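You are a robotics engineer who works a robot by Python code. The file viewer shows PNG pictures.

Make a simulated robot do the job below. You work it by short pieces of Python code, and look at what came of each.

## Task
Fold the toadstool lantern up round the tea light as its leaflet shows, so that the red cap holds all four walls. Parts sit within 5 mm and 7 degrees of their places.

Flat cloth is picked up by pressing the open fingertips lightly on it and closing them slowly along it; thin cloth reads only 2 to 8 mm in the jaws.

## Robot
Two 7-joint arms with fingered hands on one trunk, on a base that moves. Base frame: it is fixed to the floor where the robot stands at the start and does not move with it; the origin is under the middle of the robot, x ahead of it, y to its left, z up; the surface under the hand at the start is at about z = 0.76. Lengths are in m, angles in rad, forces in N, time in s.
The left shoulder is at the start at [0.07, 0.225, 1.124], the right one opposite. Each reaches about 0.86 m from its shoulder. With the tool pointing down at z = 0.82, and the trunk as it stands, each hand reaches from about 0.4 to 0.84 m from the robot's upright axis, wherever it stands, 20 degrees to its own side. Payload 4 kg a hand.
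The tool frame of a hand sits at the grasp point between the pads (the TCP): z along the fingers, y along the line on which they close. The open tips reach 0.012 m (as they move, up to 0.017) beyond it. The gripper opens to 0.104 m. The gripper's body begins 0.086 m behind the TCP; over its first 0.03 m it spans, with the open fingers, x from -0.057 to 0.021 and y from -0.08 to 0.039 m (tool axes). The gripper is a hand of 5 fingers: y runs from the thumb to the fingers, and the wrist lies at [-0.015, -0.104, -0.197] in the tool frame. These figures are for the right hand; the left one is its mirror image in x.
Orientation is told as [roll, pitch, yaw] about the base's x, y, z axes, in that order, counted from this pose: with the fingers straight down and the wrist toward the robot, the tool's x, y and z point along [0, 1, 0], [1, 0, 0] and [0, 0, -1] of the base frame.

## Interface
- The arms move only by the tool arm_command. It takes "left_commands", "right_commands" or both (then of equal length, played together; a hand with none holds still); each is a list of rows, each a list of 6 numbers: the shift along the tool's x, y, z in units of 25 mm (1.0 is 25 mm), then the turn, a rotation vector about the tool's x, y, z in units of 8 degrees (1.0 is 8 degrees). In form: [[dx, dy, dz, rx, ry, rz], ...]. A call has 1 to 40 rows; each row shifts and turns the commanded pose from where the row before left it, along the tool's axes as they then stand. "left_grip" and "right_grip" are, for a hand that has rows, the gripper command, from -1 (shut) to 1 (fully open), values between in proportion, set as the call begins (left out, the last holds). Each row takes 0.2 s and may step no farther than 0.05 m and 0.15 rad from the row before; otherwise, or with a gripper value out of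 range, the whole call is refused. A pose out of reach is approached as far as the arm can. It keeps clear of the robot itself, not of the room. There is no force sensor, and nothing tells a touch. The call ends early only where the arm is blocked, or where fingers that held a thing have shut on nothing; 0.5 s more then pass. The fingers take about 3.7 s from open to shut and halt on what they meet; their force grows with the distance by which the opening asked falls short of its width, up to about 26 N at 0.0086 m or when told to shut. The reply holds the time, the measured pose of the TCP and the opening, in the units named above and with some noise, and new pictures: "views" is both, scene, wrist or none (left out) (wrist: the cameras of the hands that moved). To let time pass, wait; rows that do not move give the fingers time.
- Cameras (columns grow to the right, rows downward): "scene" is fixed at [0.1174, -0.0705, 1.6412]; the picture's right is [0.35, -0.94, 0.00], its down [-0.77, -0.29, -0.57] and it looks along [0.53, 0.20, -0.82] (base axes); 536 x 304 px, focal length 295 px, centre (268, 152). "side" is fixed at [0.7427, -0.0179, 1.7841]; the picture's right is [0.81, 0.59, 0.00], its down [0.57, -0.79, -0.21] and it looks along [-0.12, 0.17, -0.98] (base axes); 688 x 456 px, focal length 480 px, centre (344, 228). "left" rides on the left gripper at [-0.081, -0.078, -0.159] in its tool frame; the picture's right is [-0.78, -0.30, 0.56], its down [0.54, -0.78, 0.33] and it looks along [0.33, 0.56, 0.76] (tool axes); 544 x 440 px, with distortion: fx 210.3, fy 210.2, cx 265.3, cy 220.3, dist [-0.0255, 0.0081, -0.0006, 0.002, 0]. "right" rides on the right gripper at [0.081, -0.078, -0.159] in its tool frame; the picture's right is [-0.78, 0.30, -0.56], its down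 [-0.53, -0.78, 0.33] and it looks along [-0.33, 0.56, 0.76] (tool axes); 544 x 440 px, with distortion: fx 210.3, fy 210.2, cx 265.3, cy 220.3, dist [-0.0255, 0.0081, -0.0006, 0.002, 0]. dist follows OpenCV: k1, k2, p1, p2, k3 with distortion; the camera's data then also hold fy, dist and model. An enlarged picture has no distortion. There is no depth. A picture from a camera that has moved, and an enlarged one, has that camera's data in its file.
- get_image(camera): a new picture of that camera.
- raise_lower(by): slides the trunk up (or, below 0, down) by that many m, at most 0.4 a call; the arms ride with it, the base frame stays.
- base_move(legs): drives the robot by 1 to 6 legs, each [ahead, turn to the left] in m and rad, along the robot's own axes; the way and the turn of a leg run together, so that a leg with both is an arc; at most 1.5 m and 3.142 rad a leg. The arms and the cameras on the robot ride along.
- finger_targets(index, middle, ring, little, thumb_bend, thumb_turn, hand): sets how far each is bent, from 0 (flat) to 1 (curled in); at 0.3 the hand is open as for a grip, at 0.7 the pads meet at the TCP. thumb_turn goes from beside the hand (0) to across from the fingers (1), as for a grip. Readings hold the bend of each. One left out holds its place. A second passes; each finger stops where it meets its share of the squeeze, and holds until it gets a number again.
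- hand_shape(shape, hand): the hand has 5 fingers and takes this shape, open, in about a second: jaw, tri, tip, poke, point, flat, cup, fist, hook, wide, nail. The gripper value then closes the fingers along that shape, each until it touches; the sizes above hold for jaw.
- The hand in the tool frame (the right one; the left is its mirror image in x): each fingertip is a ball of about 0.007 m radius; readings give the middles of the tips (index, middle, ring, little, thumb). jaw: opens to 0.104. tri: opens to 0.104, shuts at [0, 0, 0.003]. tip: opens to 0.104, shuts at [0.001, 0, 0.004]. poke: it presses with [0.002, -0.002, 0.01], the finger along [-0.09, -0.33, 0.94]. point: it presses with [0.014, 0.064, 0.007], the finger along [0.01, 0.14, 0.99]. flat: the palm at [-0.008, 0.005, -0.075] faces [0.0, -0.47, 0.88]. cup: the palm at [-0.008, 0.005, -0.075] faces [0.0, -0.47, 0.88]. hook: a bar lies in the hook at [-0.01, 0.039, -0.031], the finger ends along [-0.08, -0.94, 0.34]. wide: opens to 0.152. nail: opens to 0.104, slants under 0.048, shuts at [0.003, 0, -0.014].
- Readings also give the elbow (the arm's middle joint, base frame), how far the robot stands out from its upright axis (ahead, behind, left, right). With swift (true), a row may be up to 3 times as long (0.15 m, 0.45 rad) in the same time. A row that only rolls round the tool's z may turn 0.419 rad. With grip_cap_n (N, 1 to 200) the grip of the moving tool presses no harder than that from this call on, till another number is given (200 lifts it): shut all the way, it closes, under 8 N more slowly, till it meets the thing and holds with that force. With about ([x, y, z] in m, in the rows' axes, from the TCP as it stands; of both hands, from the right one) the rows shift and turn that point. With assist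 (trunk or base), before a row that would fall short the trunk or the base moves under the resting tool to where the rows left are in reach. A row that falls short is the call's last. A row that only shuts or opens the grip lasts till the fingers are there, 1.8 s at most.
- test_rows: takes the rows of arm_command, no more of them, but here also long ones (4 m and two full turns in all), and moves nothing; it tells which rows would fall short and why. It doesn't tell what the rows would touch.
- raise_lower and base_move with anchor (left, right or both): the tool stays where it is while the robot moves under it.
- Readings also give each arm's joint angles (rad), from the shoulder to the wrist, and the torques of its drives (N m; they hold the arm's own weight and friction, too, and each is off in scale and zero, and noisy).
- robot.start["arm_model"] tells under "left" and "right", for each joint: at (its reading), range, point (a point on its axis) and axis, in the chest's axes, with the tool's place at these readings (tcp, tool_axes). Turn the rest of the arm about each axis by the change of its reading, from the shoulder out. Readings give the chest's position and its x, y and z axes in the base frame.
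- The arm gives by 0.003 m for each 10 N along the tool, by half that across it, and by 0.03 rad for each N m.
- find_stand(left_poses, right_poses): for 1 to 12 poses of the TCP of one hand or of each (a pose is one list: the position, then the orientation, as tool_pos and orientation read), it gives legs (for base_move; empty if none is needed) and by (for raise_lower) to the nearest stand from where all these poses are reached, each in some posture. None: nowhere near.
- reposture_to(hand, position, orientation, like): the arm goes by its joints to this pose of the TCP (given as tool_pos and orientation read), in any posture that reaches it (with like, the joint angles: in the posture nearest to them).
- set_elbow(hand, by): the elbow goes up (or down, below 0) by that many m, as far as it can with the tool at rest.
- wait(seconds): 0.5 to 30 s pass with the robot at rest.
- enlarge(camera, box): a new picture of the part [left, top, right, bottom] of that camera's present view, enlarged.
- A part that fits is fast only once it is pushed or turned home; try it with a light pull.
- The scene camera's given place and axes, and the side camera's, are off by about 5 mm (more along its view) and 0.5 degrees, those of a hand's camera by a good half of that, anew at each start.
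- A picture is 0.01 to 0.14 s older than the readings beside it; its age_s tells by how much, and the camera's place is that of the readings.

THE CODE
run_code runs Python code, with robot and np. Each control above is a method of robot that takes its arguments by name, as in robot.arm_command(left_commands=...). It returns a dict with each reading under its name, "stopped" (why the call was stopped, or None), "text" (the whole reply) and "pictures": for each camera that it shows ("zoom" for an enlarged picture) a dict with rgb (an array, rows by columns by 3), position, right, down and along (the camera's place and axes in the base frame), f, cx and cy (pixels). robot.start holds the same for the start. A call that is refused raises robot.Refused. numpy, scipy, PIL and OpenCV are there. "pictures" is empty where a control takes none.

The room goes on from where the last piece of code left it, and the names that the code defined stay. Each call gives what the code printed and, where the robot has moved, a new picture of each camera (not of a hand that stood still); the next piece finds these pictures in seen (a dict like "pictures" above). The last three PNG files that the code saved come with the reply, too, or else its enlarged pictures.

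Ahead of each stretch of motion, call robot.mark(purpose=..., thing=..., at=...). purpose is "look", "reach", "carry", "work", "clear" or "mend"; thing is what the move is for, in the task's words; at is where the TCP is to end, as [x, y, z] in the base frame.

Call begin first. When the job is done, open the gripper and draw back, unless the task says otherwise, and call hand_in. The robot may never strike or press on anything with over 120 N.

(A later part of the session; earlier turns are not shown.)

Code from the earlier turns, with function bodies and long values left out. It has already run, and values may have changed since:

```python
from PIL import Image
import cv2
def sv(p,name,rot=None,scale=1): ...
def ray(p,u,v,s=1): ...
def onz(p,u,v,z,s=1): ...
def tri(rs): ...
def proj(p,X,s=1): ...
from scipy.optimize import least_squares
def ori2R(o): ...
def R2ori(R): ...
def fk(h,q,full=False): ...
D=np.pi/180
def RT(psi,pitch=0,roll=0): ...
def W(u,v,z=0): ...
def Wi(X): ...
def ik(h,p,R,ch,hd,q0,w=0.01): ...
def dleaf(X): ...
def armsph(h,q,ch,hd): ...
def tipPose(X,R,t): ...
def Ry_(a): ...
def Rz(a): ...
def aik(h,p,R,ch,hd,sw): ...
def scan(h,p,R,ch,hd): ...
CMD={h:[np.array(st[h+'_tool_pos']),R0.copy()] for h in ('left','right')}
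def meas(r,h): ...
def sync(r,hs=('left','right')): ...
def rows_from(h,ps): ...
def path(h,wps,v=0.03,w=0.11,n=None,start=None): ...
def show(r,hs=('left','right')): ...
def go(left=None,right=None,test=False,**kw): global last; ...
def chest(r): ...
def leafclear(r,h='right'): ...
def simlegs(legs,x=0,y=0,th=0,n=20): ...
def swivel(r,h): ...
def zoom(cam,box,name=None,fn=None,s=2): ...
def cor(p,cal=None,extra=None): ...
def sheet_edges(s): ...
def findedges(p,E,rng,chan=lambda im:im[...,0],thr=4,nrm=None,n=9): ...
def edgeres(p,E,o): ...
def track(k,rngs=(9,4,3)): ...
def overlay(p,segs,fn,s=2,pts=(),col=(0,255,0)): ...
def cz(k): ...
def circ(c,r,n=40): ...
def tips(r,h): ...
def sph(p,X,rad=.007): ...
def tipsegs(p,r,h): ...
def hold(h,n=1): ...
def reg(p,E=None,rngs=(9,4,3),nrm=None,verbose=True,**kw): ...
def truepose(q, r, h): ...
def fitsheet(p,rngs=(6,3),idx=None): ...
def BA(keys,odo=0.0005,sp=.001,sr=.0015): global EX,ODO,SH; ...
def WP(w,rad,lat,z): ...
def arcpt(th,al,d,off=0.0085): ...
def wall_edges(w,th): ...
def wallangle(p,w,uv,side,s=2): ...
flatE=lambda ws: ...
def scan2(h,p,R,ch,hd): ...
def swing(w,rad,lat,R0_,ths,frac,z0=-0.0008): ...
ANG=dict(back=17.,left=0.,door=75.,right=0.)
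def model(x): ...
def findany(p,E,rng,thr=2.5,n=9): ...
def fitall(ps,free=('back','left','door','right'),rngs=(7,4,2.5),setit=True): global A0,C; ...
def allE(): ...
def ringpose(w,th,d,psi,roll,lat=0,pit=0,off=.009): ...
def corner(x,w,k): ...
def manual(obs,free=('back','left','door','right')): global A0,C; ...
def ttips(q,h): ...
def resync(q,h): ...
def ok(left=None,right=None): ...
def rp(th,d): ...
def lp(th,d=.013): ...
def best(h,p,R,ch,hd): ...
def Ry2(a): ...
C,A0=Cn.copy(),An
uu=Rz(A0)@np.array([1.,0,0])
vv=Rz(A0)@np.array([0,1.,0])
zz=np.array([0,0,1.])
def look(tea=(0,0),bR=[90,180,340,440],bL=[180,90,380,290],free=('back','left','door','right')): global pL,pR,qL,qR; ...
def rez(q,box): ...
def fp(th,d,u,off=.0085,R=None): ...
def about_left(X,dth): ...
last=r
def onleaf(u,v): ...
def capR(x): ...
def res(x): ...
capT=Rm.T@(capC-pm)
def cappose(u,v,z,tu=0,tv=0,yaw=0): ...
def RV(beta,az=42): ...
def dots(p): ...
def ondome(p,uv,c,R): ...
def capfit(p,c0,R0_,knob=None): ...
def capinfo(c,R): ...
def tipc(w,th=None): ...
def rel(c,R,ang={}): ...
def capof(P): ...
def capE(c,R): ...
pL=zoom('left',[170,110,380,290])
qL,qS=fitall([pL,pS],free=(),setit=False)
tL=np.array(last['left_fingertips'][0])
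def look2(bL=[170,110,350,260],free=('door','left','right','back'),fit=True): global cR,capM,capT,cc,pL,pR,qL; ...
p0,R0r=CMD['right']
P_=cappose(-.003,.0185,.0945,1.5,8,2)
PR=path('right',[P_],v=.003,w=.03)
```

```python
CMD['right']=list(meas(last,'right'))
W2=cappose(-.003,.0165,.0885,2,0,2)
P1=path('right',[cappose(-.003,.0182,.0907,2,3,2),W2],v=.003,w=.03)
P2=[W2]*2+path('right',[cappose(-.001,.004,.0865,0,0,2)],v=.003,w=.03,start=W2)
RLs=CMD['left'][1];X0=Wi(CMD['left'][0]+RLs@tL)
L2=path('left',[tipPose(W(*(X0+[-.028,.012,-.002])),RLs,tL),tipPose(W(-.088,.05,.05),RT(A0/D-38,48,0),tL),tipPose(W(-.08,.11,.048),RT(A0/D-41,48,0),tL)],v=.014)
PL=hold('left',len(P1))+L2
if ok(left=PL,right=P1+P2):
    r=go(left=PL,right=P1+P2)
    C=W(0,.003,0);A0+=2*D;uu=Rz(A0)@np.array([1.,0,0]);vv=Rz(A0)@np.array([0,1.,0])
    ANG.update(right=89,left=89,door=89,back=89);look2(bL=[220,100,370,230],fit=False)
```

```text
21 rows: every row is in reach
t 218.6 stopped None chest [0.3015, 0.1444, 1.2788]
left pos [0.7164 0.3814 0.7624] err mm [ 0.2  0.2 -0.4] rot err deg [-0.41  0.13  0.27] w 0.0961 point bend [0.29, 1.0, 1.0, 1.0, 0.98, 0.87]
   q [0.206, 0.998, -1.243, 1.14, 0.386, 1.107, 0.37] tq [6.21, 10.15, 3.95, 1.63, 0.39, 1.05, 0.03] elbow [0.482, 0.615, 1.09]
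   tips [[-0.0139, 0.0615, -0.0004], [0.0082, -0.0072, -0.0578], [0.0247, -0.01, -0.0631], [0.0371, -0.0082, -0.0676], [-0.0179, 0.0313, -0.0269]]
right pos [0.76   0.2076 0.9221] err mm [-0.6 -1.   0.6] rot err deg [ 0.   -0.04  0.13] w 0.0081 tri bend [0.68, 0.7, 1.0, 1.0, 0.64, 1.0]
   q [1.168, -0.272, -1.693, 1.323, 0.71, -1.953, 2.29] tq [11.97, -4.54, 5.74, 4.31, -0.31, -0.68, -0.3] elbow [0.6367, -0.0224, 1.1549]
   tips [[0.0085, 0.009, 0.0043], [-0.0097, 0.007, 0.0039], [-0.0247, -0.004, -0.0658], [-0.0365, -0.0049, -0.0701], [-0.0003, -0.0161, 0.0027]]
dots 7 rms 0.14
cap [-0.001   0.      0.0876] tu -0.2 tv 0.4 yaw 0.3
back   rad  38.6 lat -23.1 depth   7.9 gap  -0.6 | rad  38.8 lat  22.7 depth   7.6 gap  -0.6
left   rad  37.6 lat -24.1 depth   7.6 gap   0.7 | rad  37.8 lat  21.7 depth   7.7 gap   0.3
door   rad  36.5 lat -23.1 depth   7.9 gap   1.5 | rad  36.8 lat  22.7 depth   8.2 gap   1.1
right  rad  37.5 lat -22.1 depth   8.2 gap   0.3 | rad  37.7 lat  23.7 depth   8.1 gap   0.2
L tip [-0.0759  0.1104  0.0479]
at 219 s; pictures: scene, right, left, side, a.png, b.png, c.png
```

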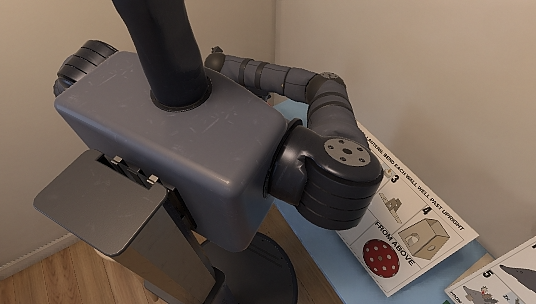

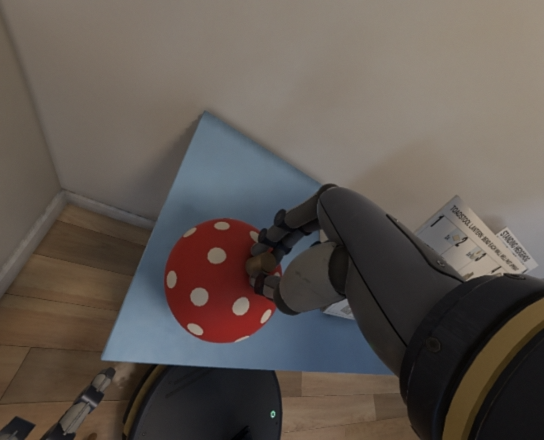

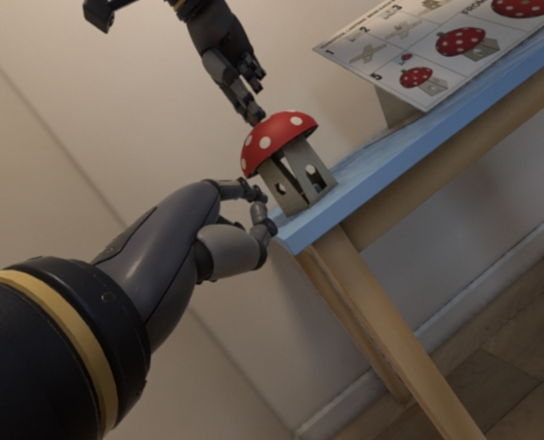

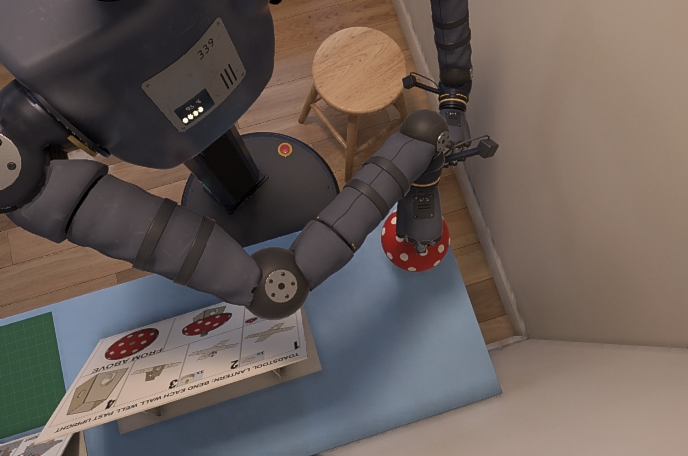

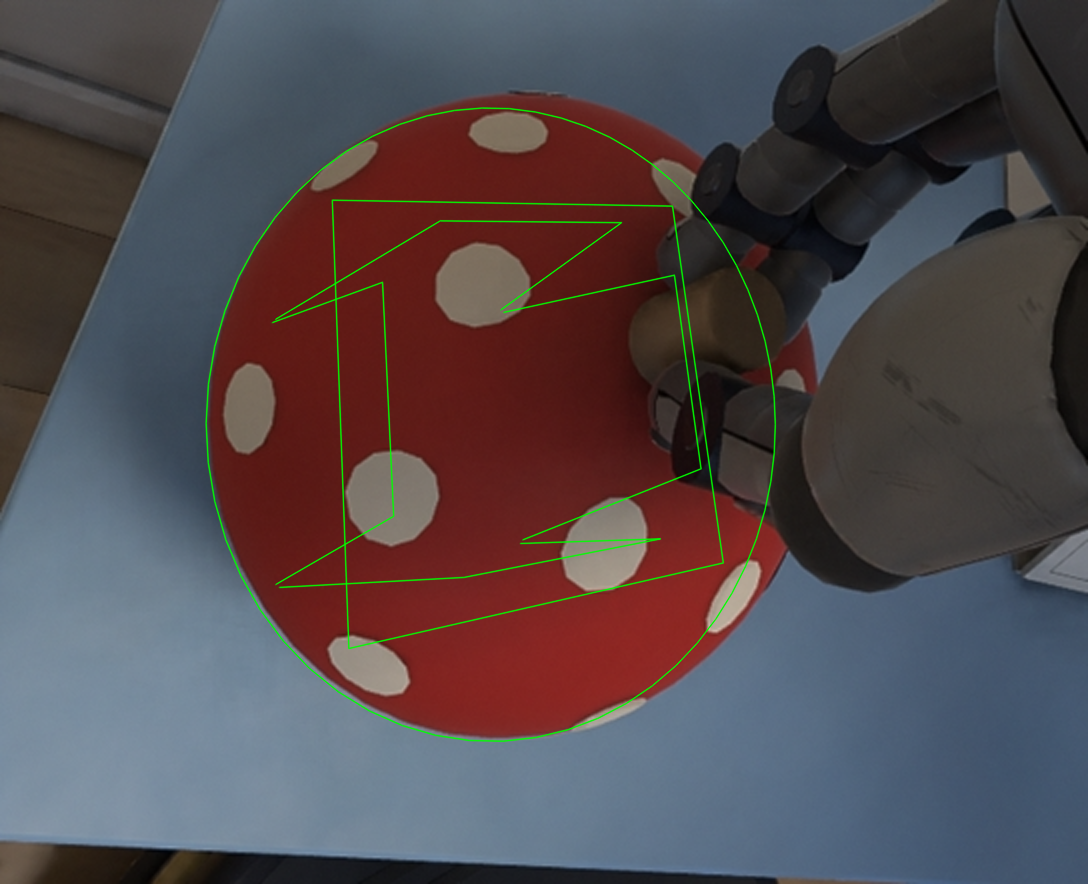

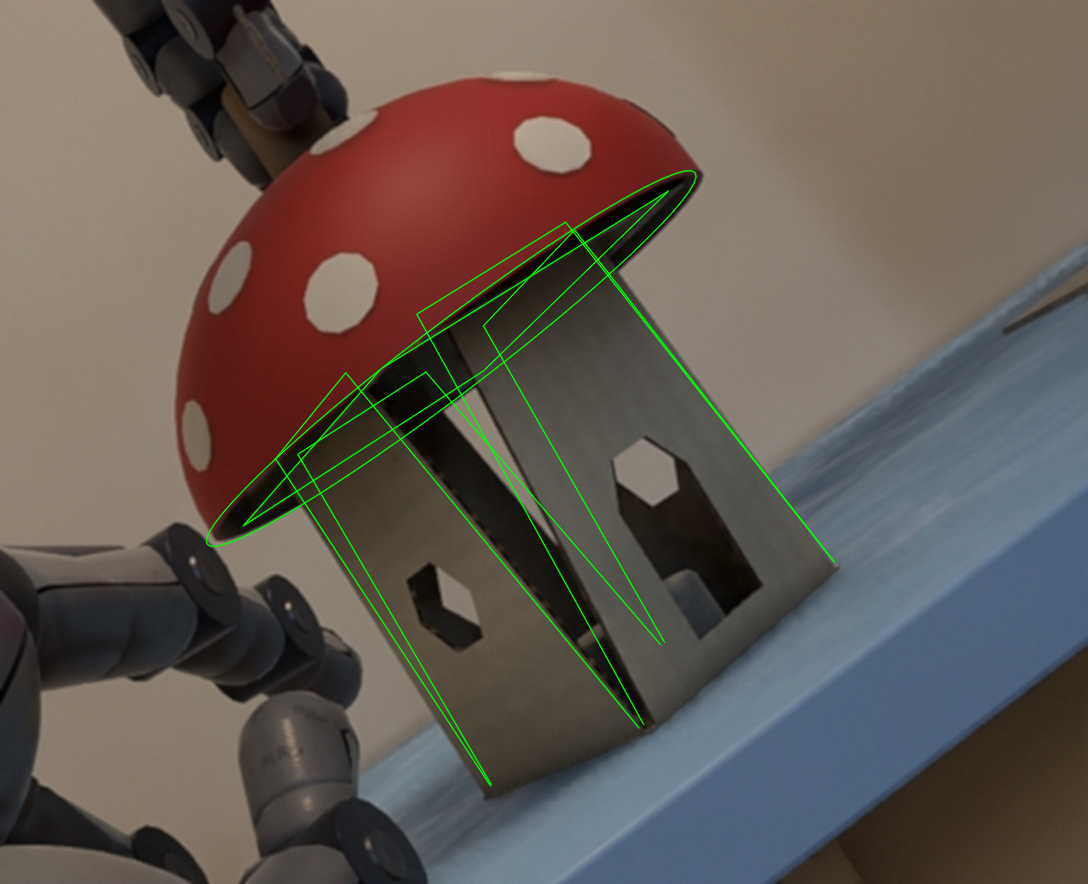

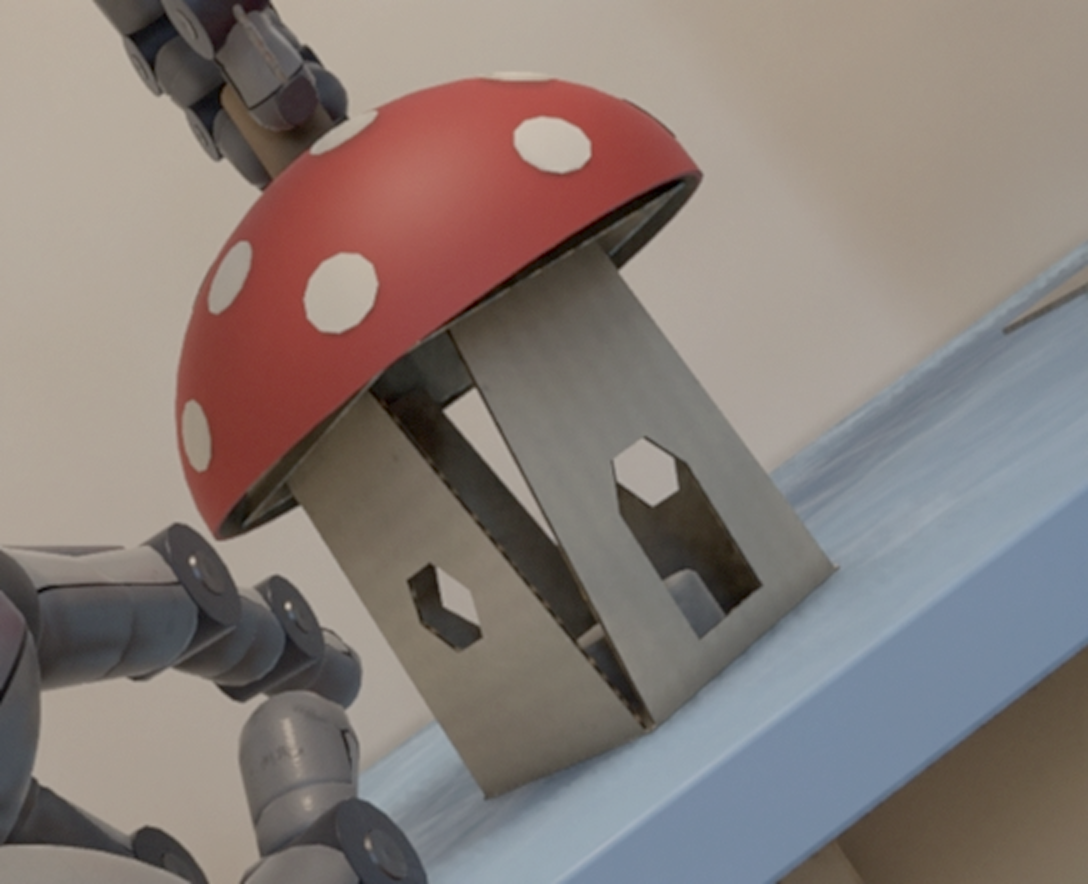

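```python
pz=zoom('left',[262,135,345,222],'st');im=255*(np.asarray(pz['rgb'])/255.)**.65;Image.fromarray(cv2.resize(im.astype(np.uint8),None,fx=2,fy=2,interpolation=cv2.INTER_CUBIC)).save('c.png')
def fitfloor(p,uvs,h=.0348):
    P3=np.array([[h,h,-.0008],[-h,h,-.0008],[-h,-h,-.0008]])
    def f(x): return np.r_[np.concatenate([proj(p,W(x[0],x[1],x[3])+Rz(A0+x[2])@q,2)-uv for q,uv in zip(P3,uvs)]),x[:2]/.003,x[3]/.0015]
    s_=least_squares(f,np.zeros(4),x_scale=.01);print('floor',(s_.x[[0,1,3]]*1000).round(1),'yaw',round(s_.x[2]/D,1),s_.fun.round(1));return s_.x
xf=fitfloor(qL,[(487,797),(653,727),(838,568)])
```

```text
floor [ 1.3  0.1 -0.9] yaw 3.3 [ 0.3  0.1  0.6  1.4 -1.  -1.7  0.4  0.  -0.6]
at 219 s; pictures: c.png
```

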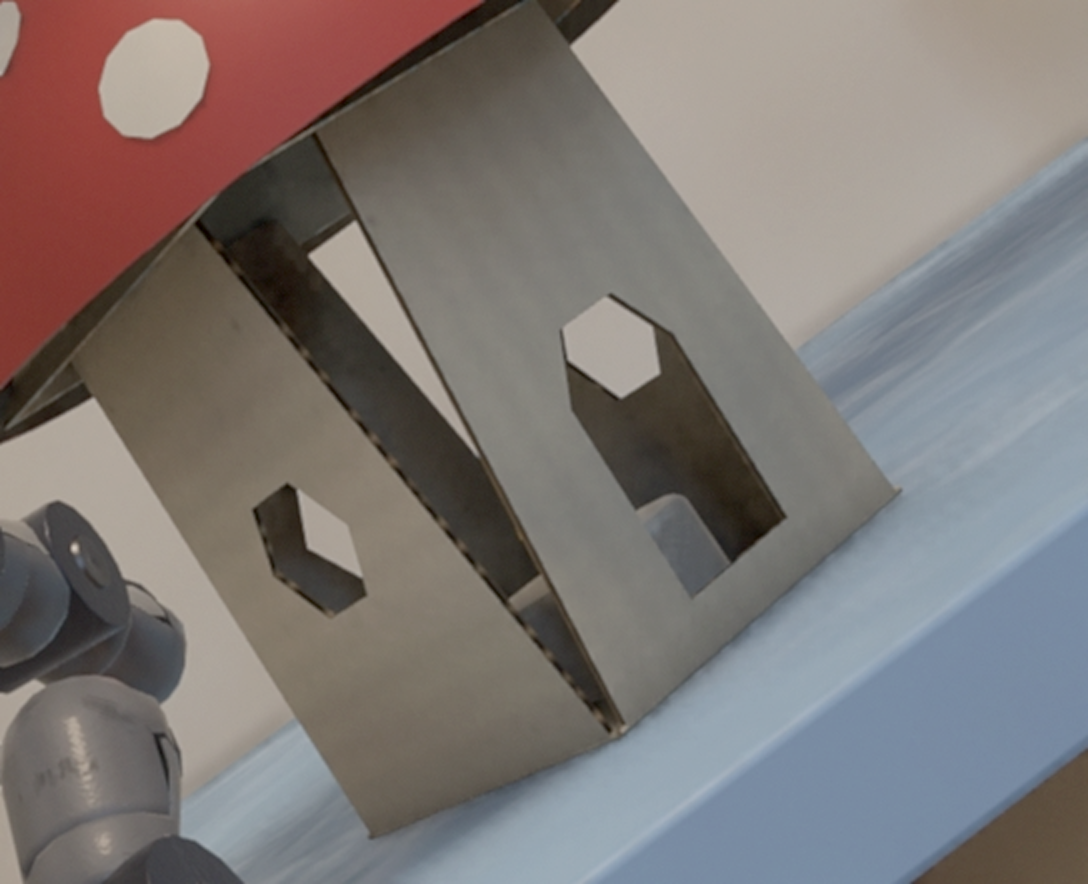

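```python
C=W(xf[0],xf[1],0);A0+=xf[2];uu=Rz(A0)@np.array([1.,0,0]);vv=Rz(A0)@np.array([0,1.,0])
CMD['right']=list(meas(last,'right'))
PR=path('right',[cappose(.0005,.001,.0835),cappose(.0005,.001,.0755)],v=.0025,w=.02)
if ok(right=PR):
    r=go(right=PR);ANG.update(right=94.5,left=94.5,door=94.5,back=94.5);look2(bL=[220,100,370,230],fit=False)
```

```text
9 rows: every row is in reach
t 220.6 stopped None chest [0.3008, 0.1426, 1.2793]
right pos [0.7641 0.2095 0.9085] err mm [ 0.6  1.2 -1.6] rot err deg [ 0.27 -0.08  0.05] w 0.0081 tri bend [0.68, 0.7, 1.0, 1.0, 0.64, 1.0]
   q [1.141, -0.267, -1.698, 1.304, 0.663, -1.909, 2.225] tq [11.73, -5.29, 5.41, 4.52, -0.36, -0.6, -0.3] elbow [0.6335, -0.0247, 1.1468]
   tips [[0.0085, 0.009, 0.0043], [-0.0097, 0.007, 0.0039], [-0.0247, -0.004, -0.0658], [-0.0365, -0.0049, -0.0701], [-0.0003, -0.0161, 0.0027]]
dots 7 rms 0.13
cap [0.0013 0.0022 0.0756] tu 0.2 tv 0.1 yaw -0.1
back   rad  27.2 lat -25.1 depth  19.9 gap   1.4 | rad  27.1 lat  20.7 depth  19.8 gap   1.5
left   rad  26.3 lat -21.5 depth  19.8 gap   2.3 | rad  26.2 lat  24.3 depth  19.6 gap   2.5
door   rad  29.9 lat -20.6 depth  19.6 gap  -1.2 | rad  29.8 lat  25.2 depth  19.7 gap  -1.2
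right  rad  30.8 lat -24.2 depth  19.7 gap  -2.1 | rad  30.7 lat  21.6 depth  19.9 gap  -2.2
L tip [-0.0704  0.1143  0.0481]
at 221 s; pictures: scene, right, side, a.png, b.png, c.png
```

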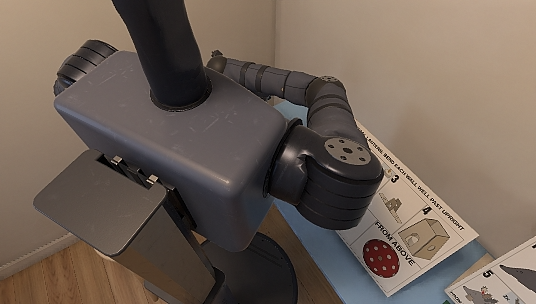

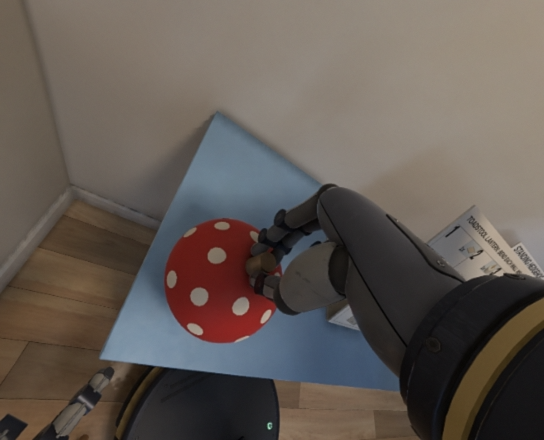

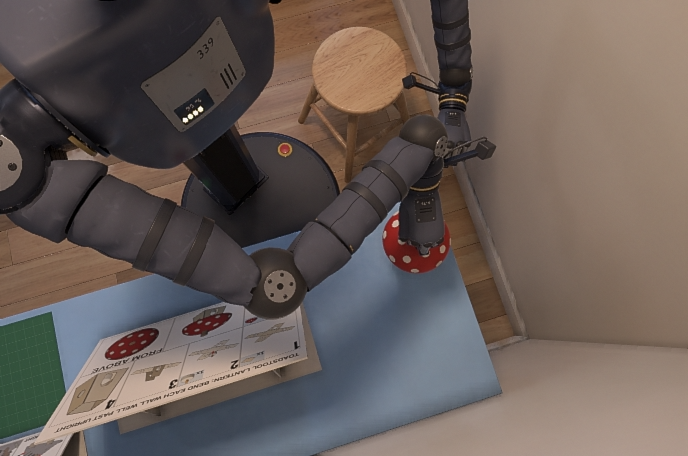

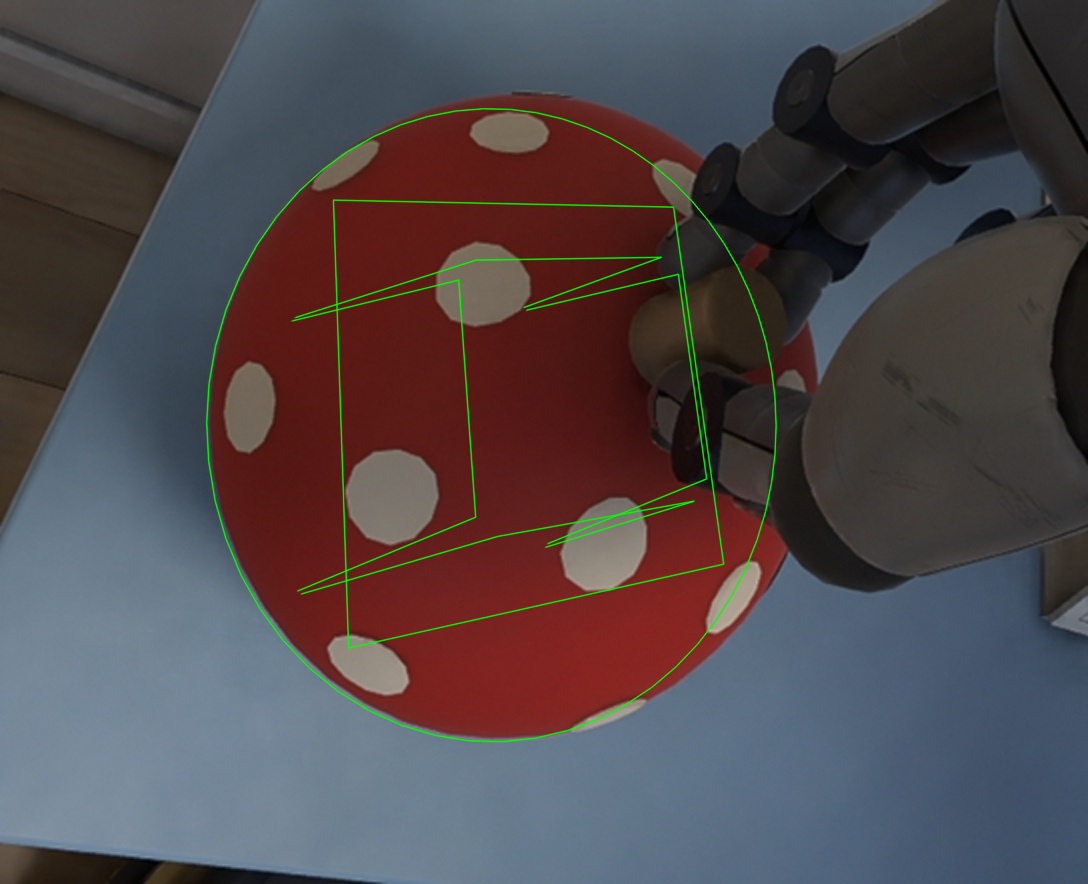

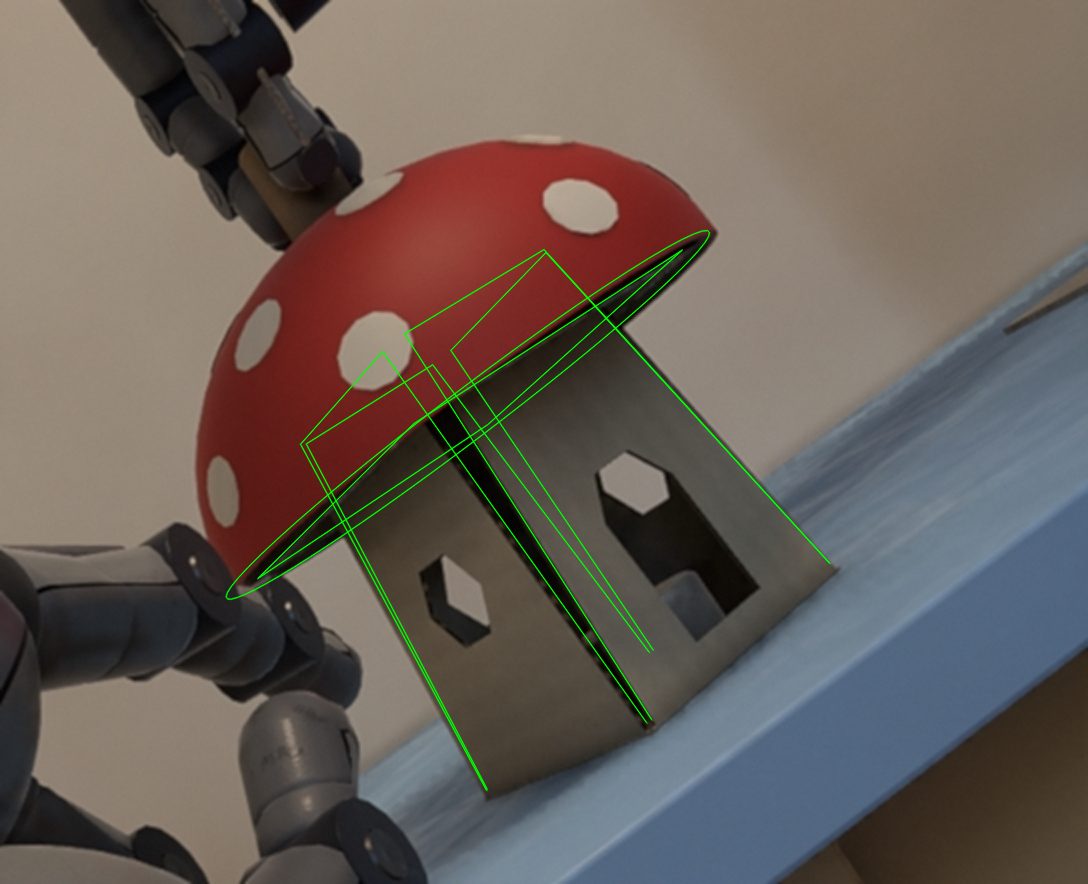

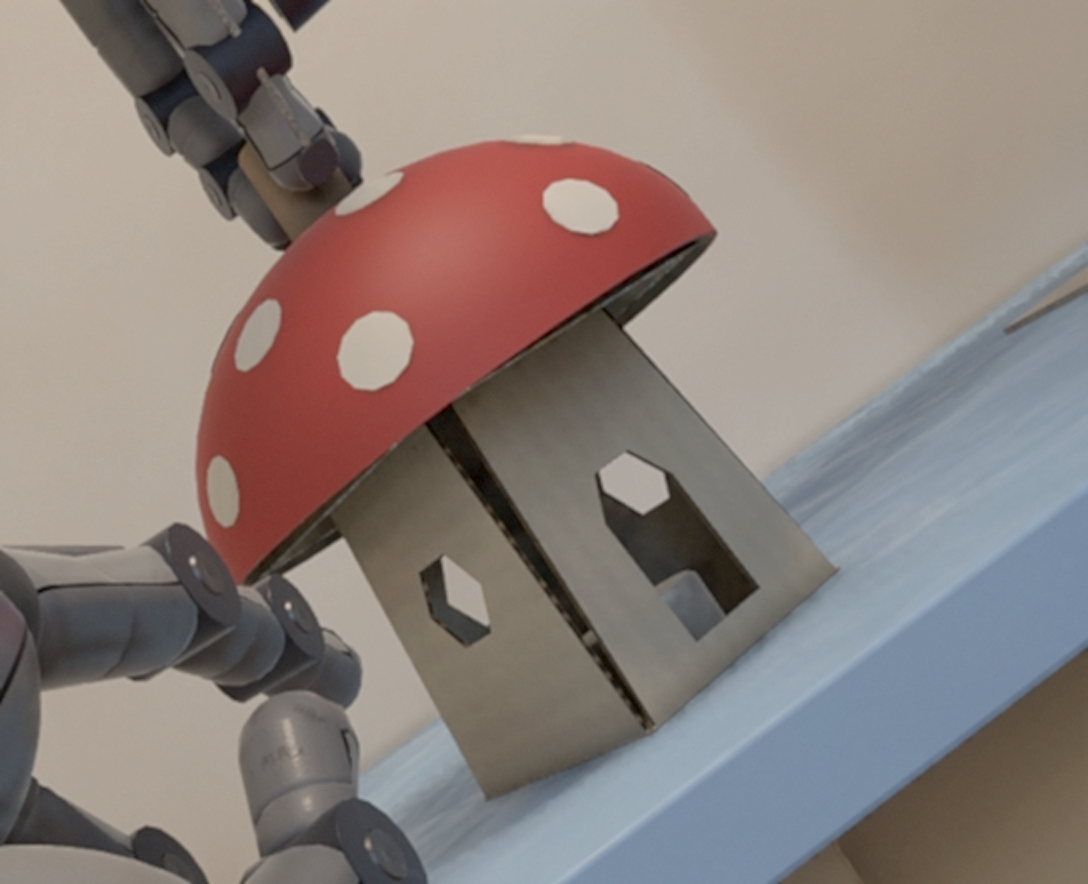

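```python
p0,R0r=CMD['right'];dPrev=dots(pL);print(dPrev*2)
PR=path('right',[(p0-.0082*zz-.0003*uu-.0005*vv,R0r)],v=.0016)
if ok(right=PR):
    r=go(right=PR);ANG.update(right=96.3,left=96.3,door=96.3,back=96.3);look2(bL=[220,100,370,230],fit=False);print(dots(pL)*2)
```

```text
[[580.6053 206.3189]
 [257.9336 335.0036]
 [375.4227 350.5589]
 [222.7373 491.9619]]
8 rows: every row is in reach
t 222.4 stopped None chest [0.3009, 0.1426, 1.2793]
right pos [0.7627 0.2083 0.9005] err mm [-0.4  0.4 -1.4] rot err deg [ 0.03  0.   -0.02] w 0.0081 tri bend [0.68, 0.7, 1.0, 1.0, 0.64, 1.0]
   q [1.127, -0.267, -1.707, 1.293, 0.653, -1.897, 2.229] tq [11.79, -5.41, 5.52, 4.13, -0.38, -0.61, -0.29] elbow [0.6299, -0.0217, 1.142]
   tips [[0.0085, 0.009, 0.0043], [-0.0097, 0.007, 0.0039], [-0.0247, -0.004, -0.0658], [-0.0365, -0.0049, -0.0701], [-0.0003, -0.0161, 0.0027]]
dots 7 rms 0.13
cap [0.0004 0.0018 0.0686] tu 0.3 tv -0.1 yaw 0.0
back   rad  25.0 lat -24.7 depth  26.6 gap   1.6 | rad  25.0 lat  21.1 depth  26.6 gap   1.6
left   rad  23.7 lat -22.4 depth  26.6 gap   2.9 | rad  23.7 lat  23.4 depth  26.4 gap   2.9
door   rad  26.0 lat -21.1 depth  26.4 gap   0.6 | rad  26.0 lat  24.7 depth  26.3 gap   0.6
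right  rad  27.3 lat -23.4 depth  26.3 gap  -0.7 | rad  27.3 lat  22.4 depth  26.5 gap  -0.7
L tip [-0.0704  0.1144  0.0481]
[[609.9795 236.2395]
 [286.3415 363.6098]
 [406.1967 381.345 ]
 [250.5104 519.249 ]]
at 222 s; pictures: scene, right, side, a.png, b.png, c.png
```

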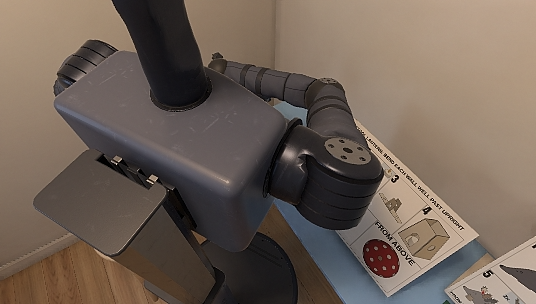

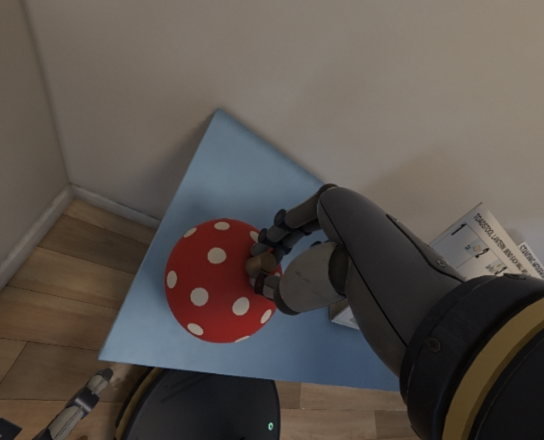

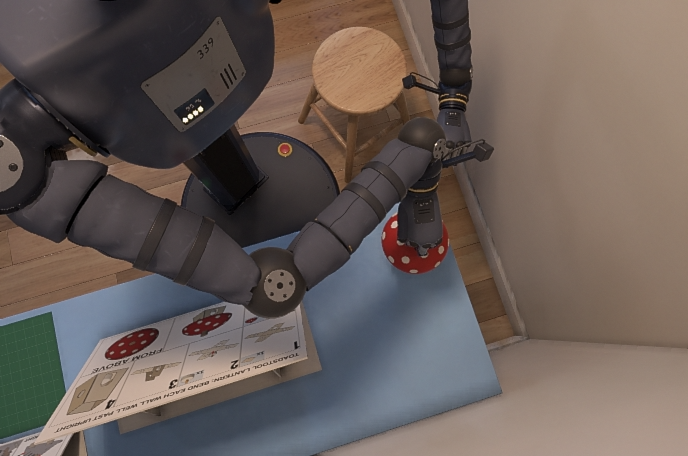

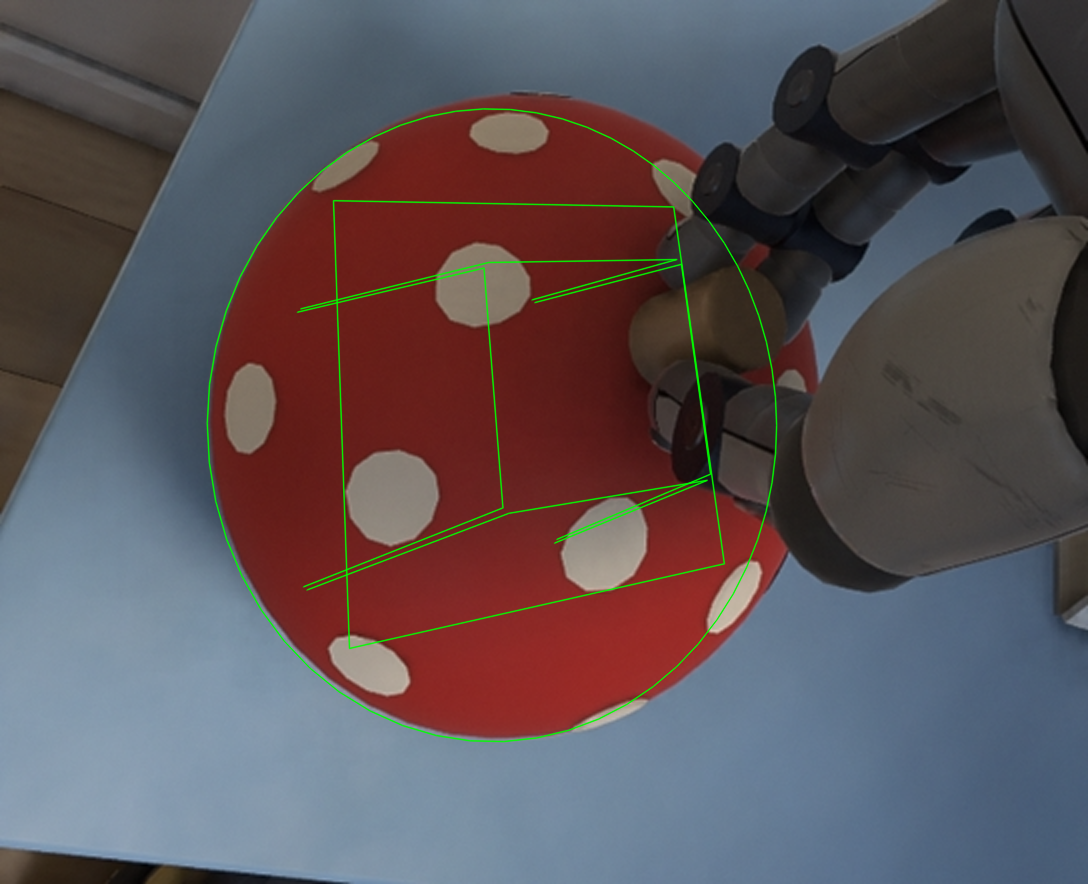

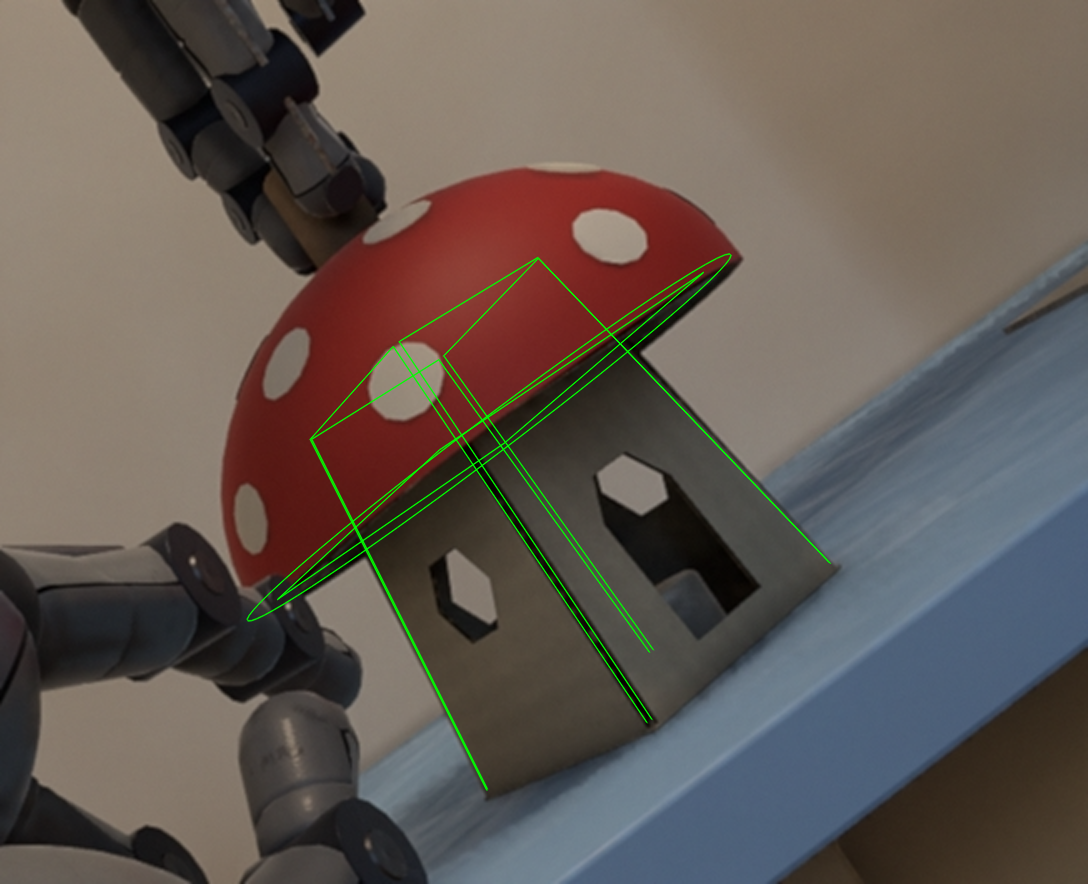

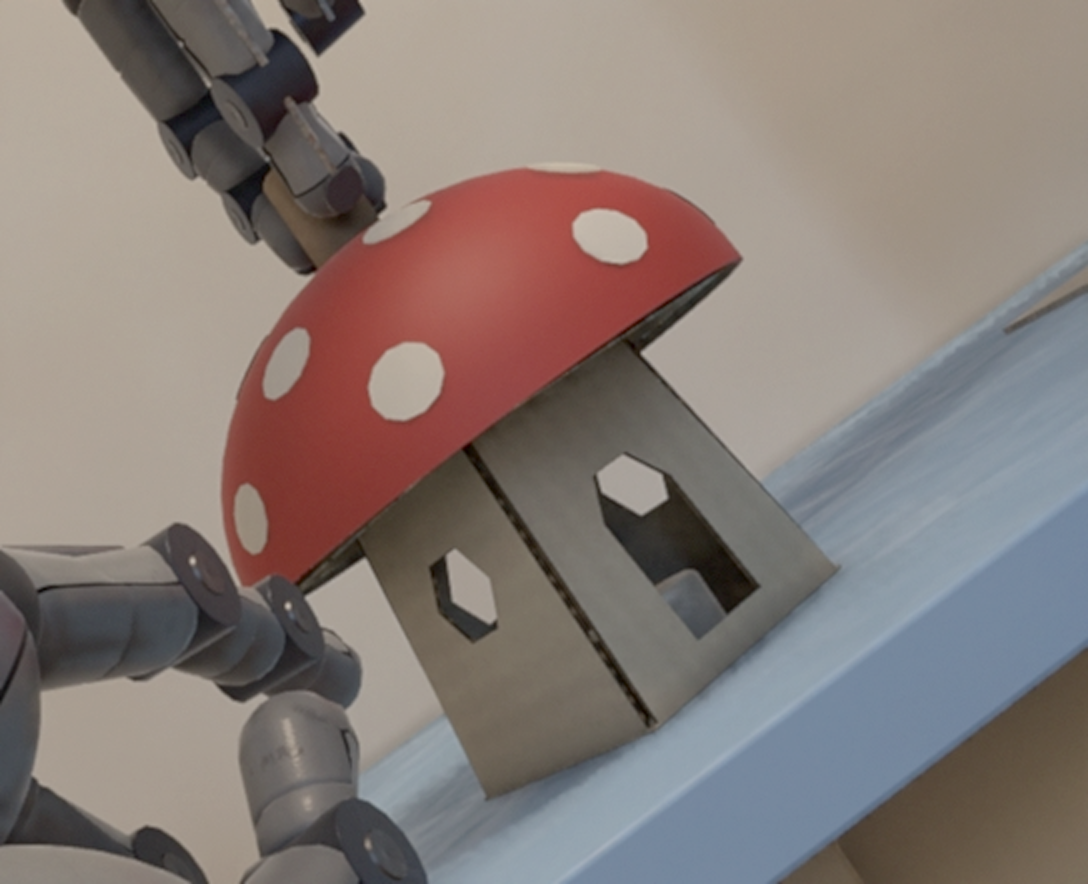

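```python
p0,R0r=CMD['right'];dPrev=dots(pL)
PR=path('right',[(p0-.002*zz+.0003*vv+.0002*uu,R0r)],n=3)
if ok(right=PR):
    r=go(right=PR);look2(bL=[220,100,370,230],fit=False);print((dots(pL)-dPrev)*2);print(capT)
```

```text
3 rows: every row is in reach
t 223.3 stopped None chest [0.3008, 0.1426, 1.2794]
right pos [0.7626 0.2068 0.9003] err mm [-0.8 -1.3  0.4] rot err deg [ 0.23 -0.04  0.1 ] w 0.0081 tri bend [0.68, 0.7, 1.0, 1.0, 0.64, 1.0]
   q [1.124, -0.264, -1.71, 1.295, 0.649, -1.894, 2.231] tq [11.41, -4.26, 5.17, 4.77, -0.15, -0.73, -0.28] elbow [0.63, -0.0283, 1.1377]
   tips [[0.0085, 0.009, 0.0043], [-0.0097, 0.007, 0.0039], [-0.0247, -0.004, -0.0658], [-0.0365, -0.0049, -0.0701], [-0.0003, -0.0161, 0.0027]]
dots 7 rms 0.14
cap [0.0026 0.     0.0655] tu -0.1 tv -0.0 yaw 0.0
back   rad  23.0 lat -23.0 depth  29.5 gap   3.6 | rad  23.0 lat  22.8 depth  29.5 gap   3.6
left   rad  25.5 lat -20.4 depth  29.5 gap   1.1 | rad  25.5 lat  25.4 depth  29.6 gap   1.1
door   rad  28.0 lat -22.9 depth  29.6 gap  -1.4 | rad  28.0 lat  22.9 depth  29.6 gap  -1.4
right  rad  25.5 lat -25.4 depth  29.6 gap   1.1 | rad  25.6 lat  20.4 depth  29.5 gap   1.0
L tip [-0.0705  0.1143  0.0482]
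[[ 8.3538 10.0435]
 [ 7.862   7.2022]
 [ 8.5018  8.5763]
 [ 6.7777  6.4054]]
[ 0.0033 -0.0033  0.0739]
at 223 s; pictures: scene, side, a.png, b.png, c.png
```

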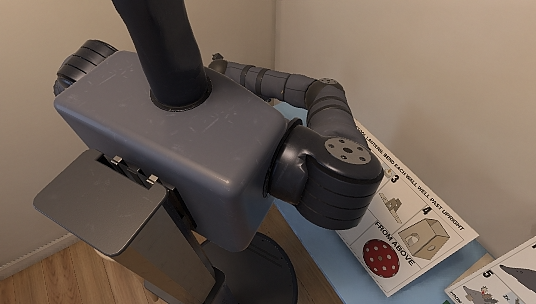

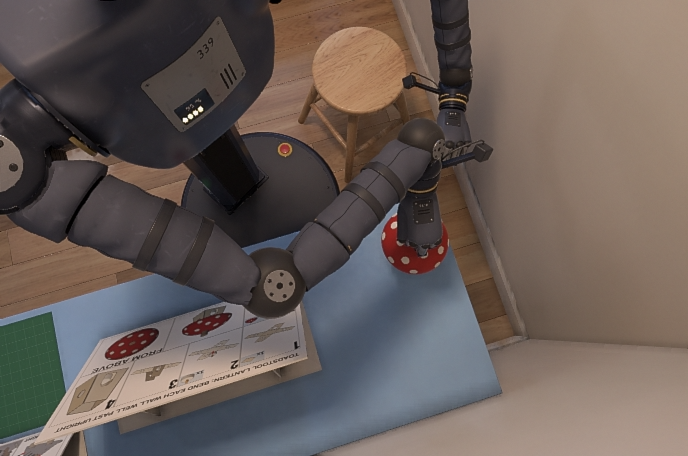

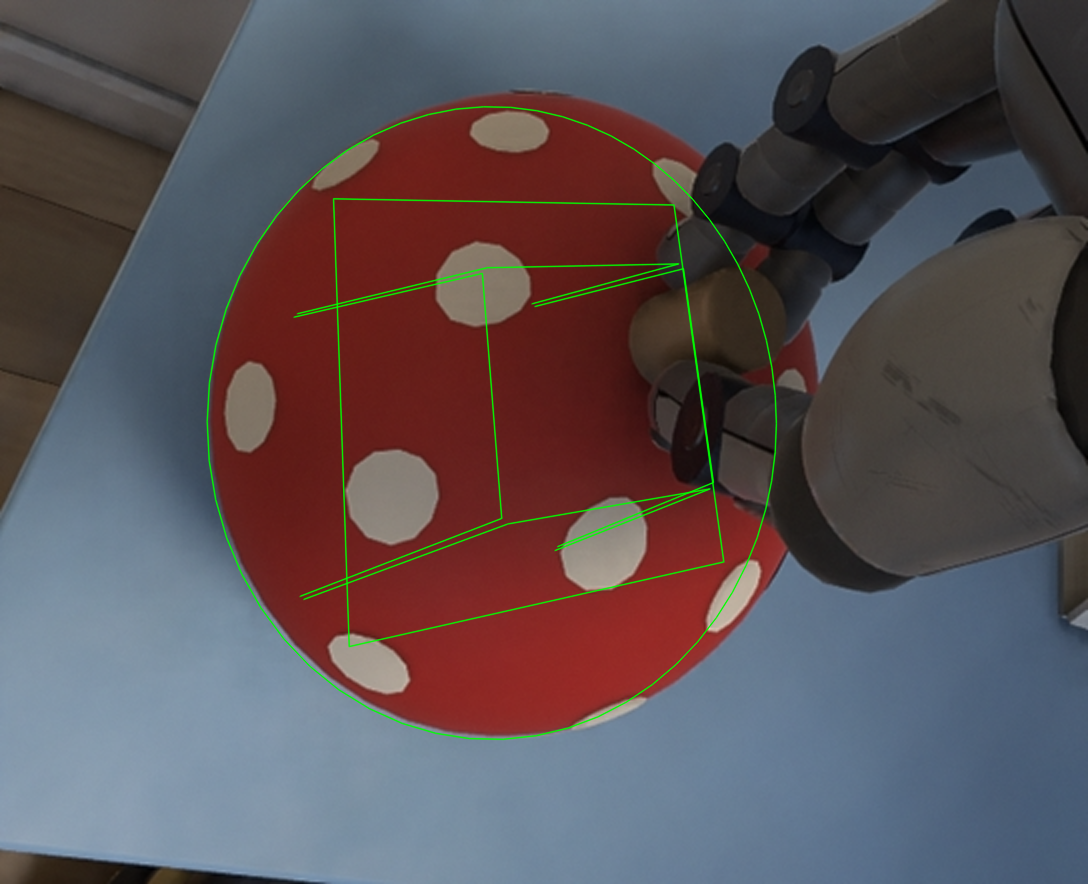

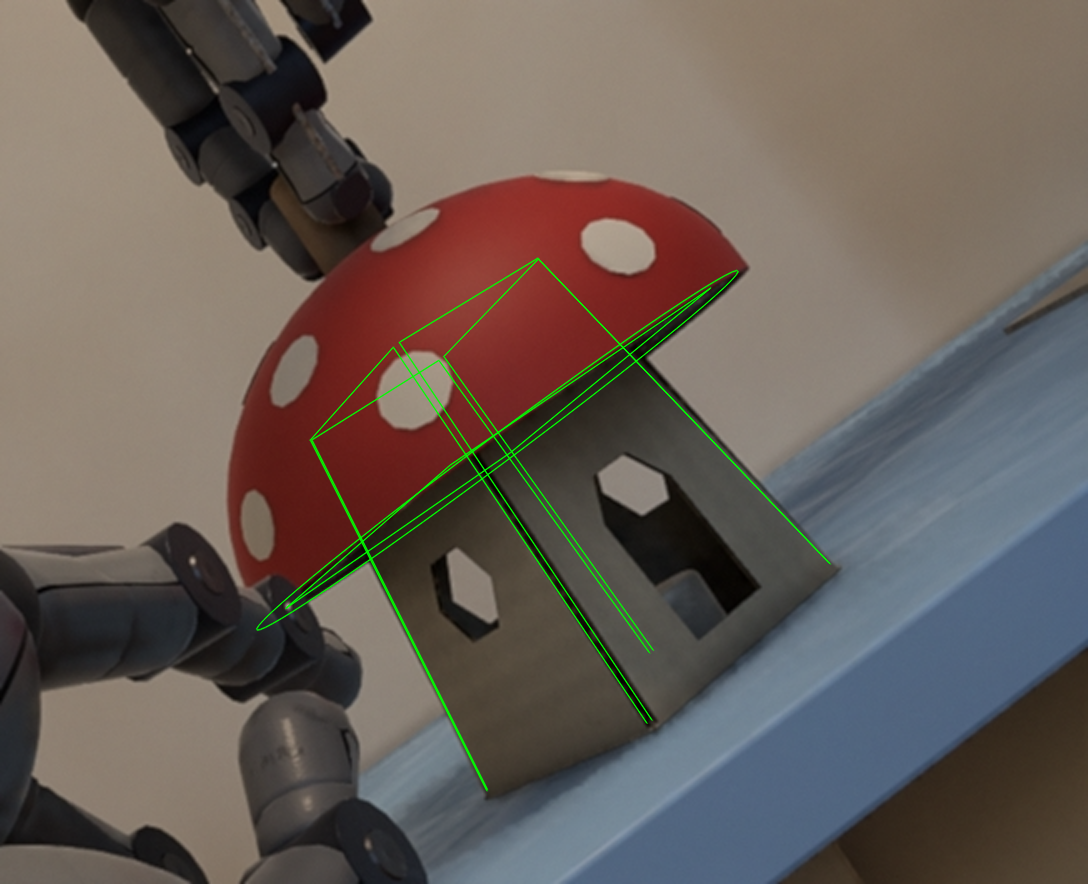

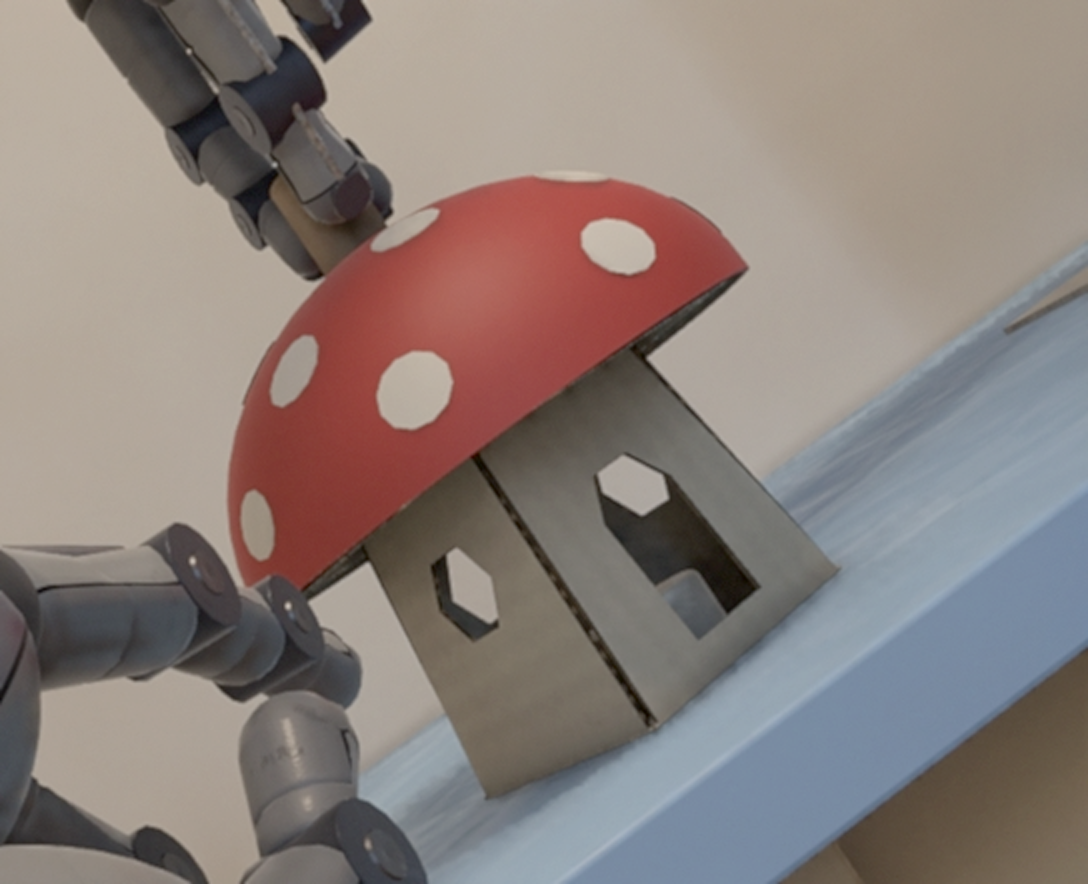

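```python
p0,R0r=CMD['right'];dPrev=dots(pL)
PR=path('right',[(p0-.0018*zz+.0005*vv+.0002*uu,R0r)],n=3)
if ok(right=PR):
    r=go(right=PR);look2(bL=[220,100,370,230],fit=False);print((dots(pL)-dPrev)*2);print(capT)
```

```text
3 rows: every row is in reach
t 224.2 stopped None chest [0.2992, 0.1424, 1.2795]
right pos [0.764  0.2079 0.8988] err mm [ 0.3 -0.6  0.7] rot err deg [ 0.15 -0.12  0.1 ] w 0.0077 tri bend [0.67, 0.7, 1.0, 1.0, 0.64, 1.0]
   q [1.122, -0.267, -1.71, 1.286, 0.648, -1.892, 2.227] tq [10.55, -4.57, 4.64, 4.04, 0.07, -0.27, -0.29] elbow [0.6309, -0.0249, 1.1397]
   tips [[0.0075, 0.009, 0.0048], [-0.0097, 0.007, 0.0039], [-0.0247, -0.004, -0.0658], [-0.0365, -0.0049, -0.0701], [-0.0018, -0.0144, 0.0027]]
dots 7 rms 0.14
cap [0.0013 0.0002 0.0664] tu -0.1 tv -0.3 yaw 0.0
back   rad  24.2 lat -23.3 depth  28.5 gap   2.4 | rad  24.2 lat  22.5 depth  28.8 gap   2.4
left   rad  25.1 lat -21.6 depth  28.8 gap   1.5 | rad  25.1 lat  24.2 depth  28.8 gap   1.5
door   rad  26.8 lat -22.5 depth  28.8 gap  -0.2 | rad  26.8 lat  23.3 depth  28.6 gap  -0.2
right  rad  25.9 lat -24.2 depth  28.5 gap   0.7 | rad  25.9 lat  21.6 depth  28.5 gap   0.7
L tip [-0.0709  0.1141  0.0483]
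[[-3.0418  3.9218]
 [-2.0763  5.5317]
 [-2.2226  5.3041]
 [-1.0472  5.1661]]
[ 0.0011 -0.0047  0.0715]
at 224 s; pictures: scene, side, a.png, b.png, c.png
```

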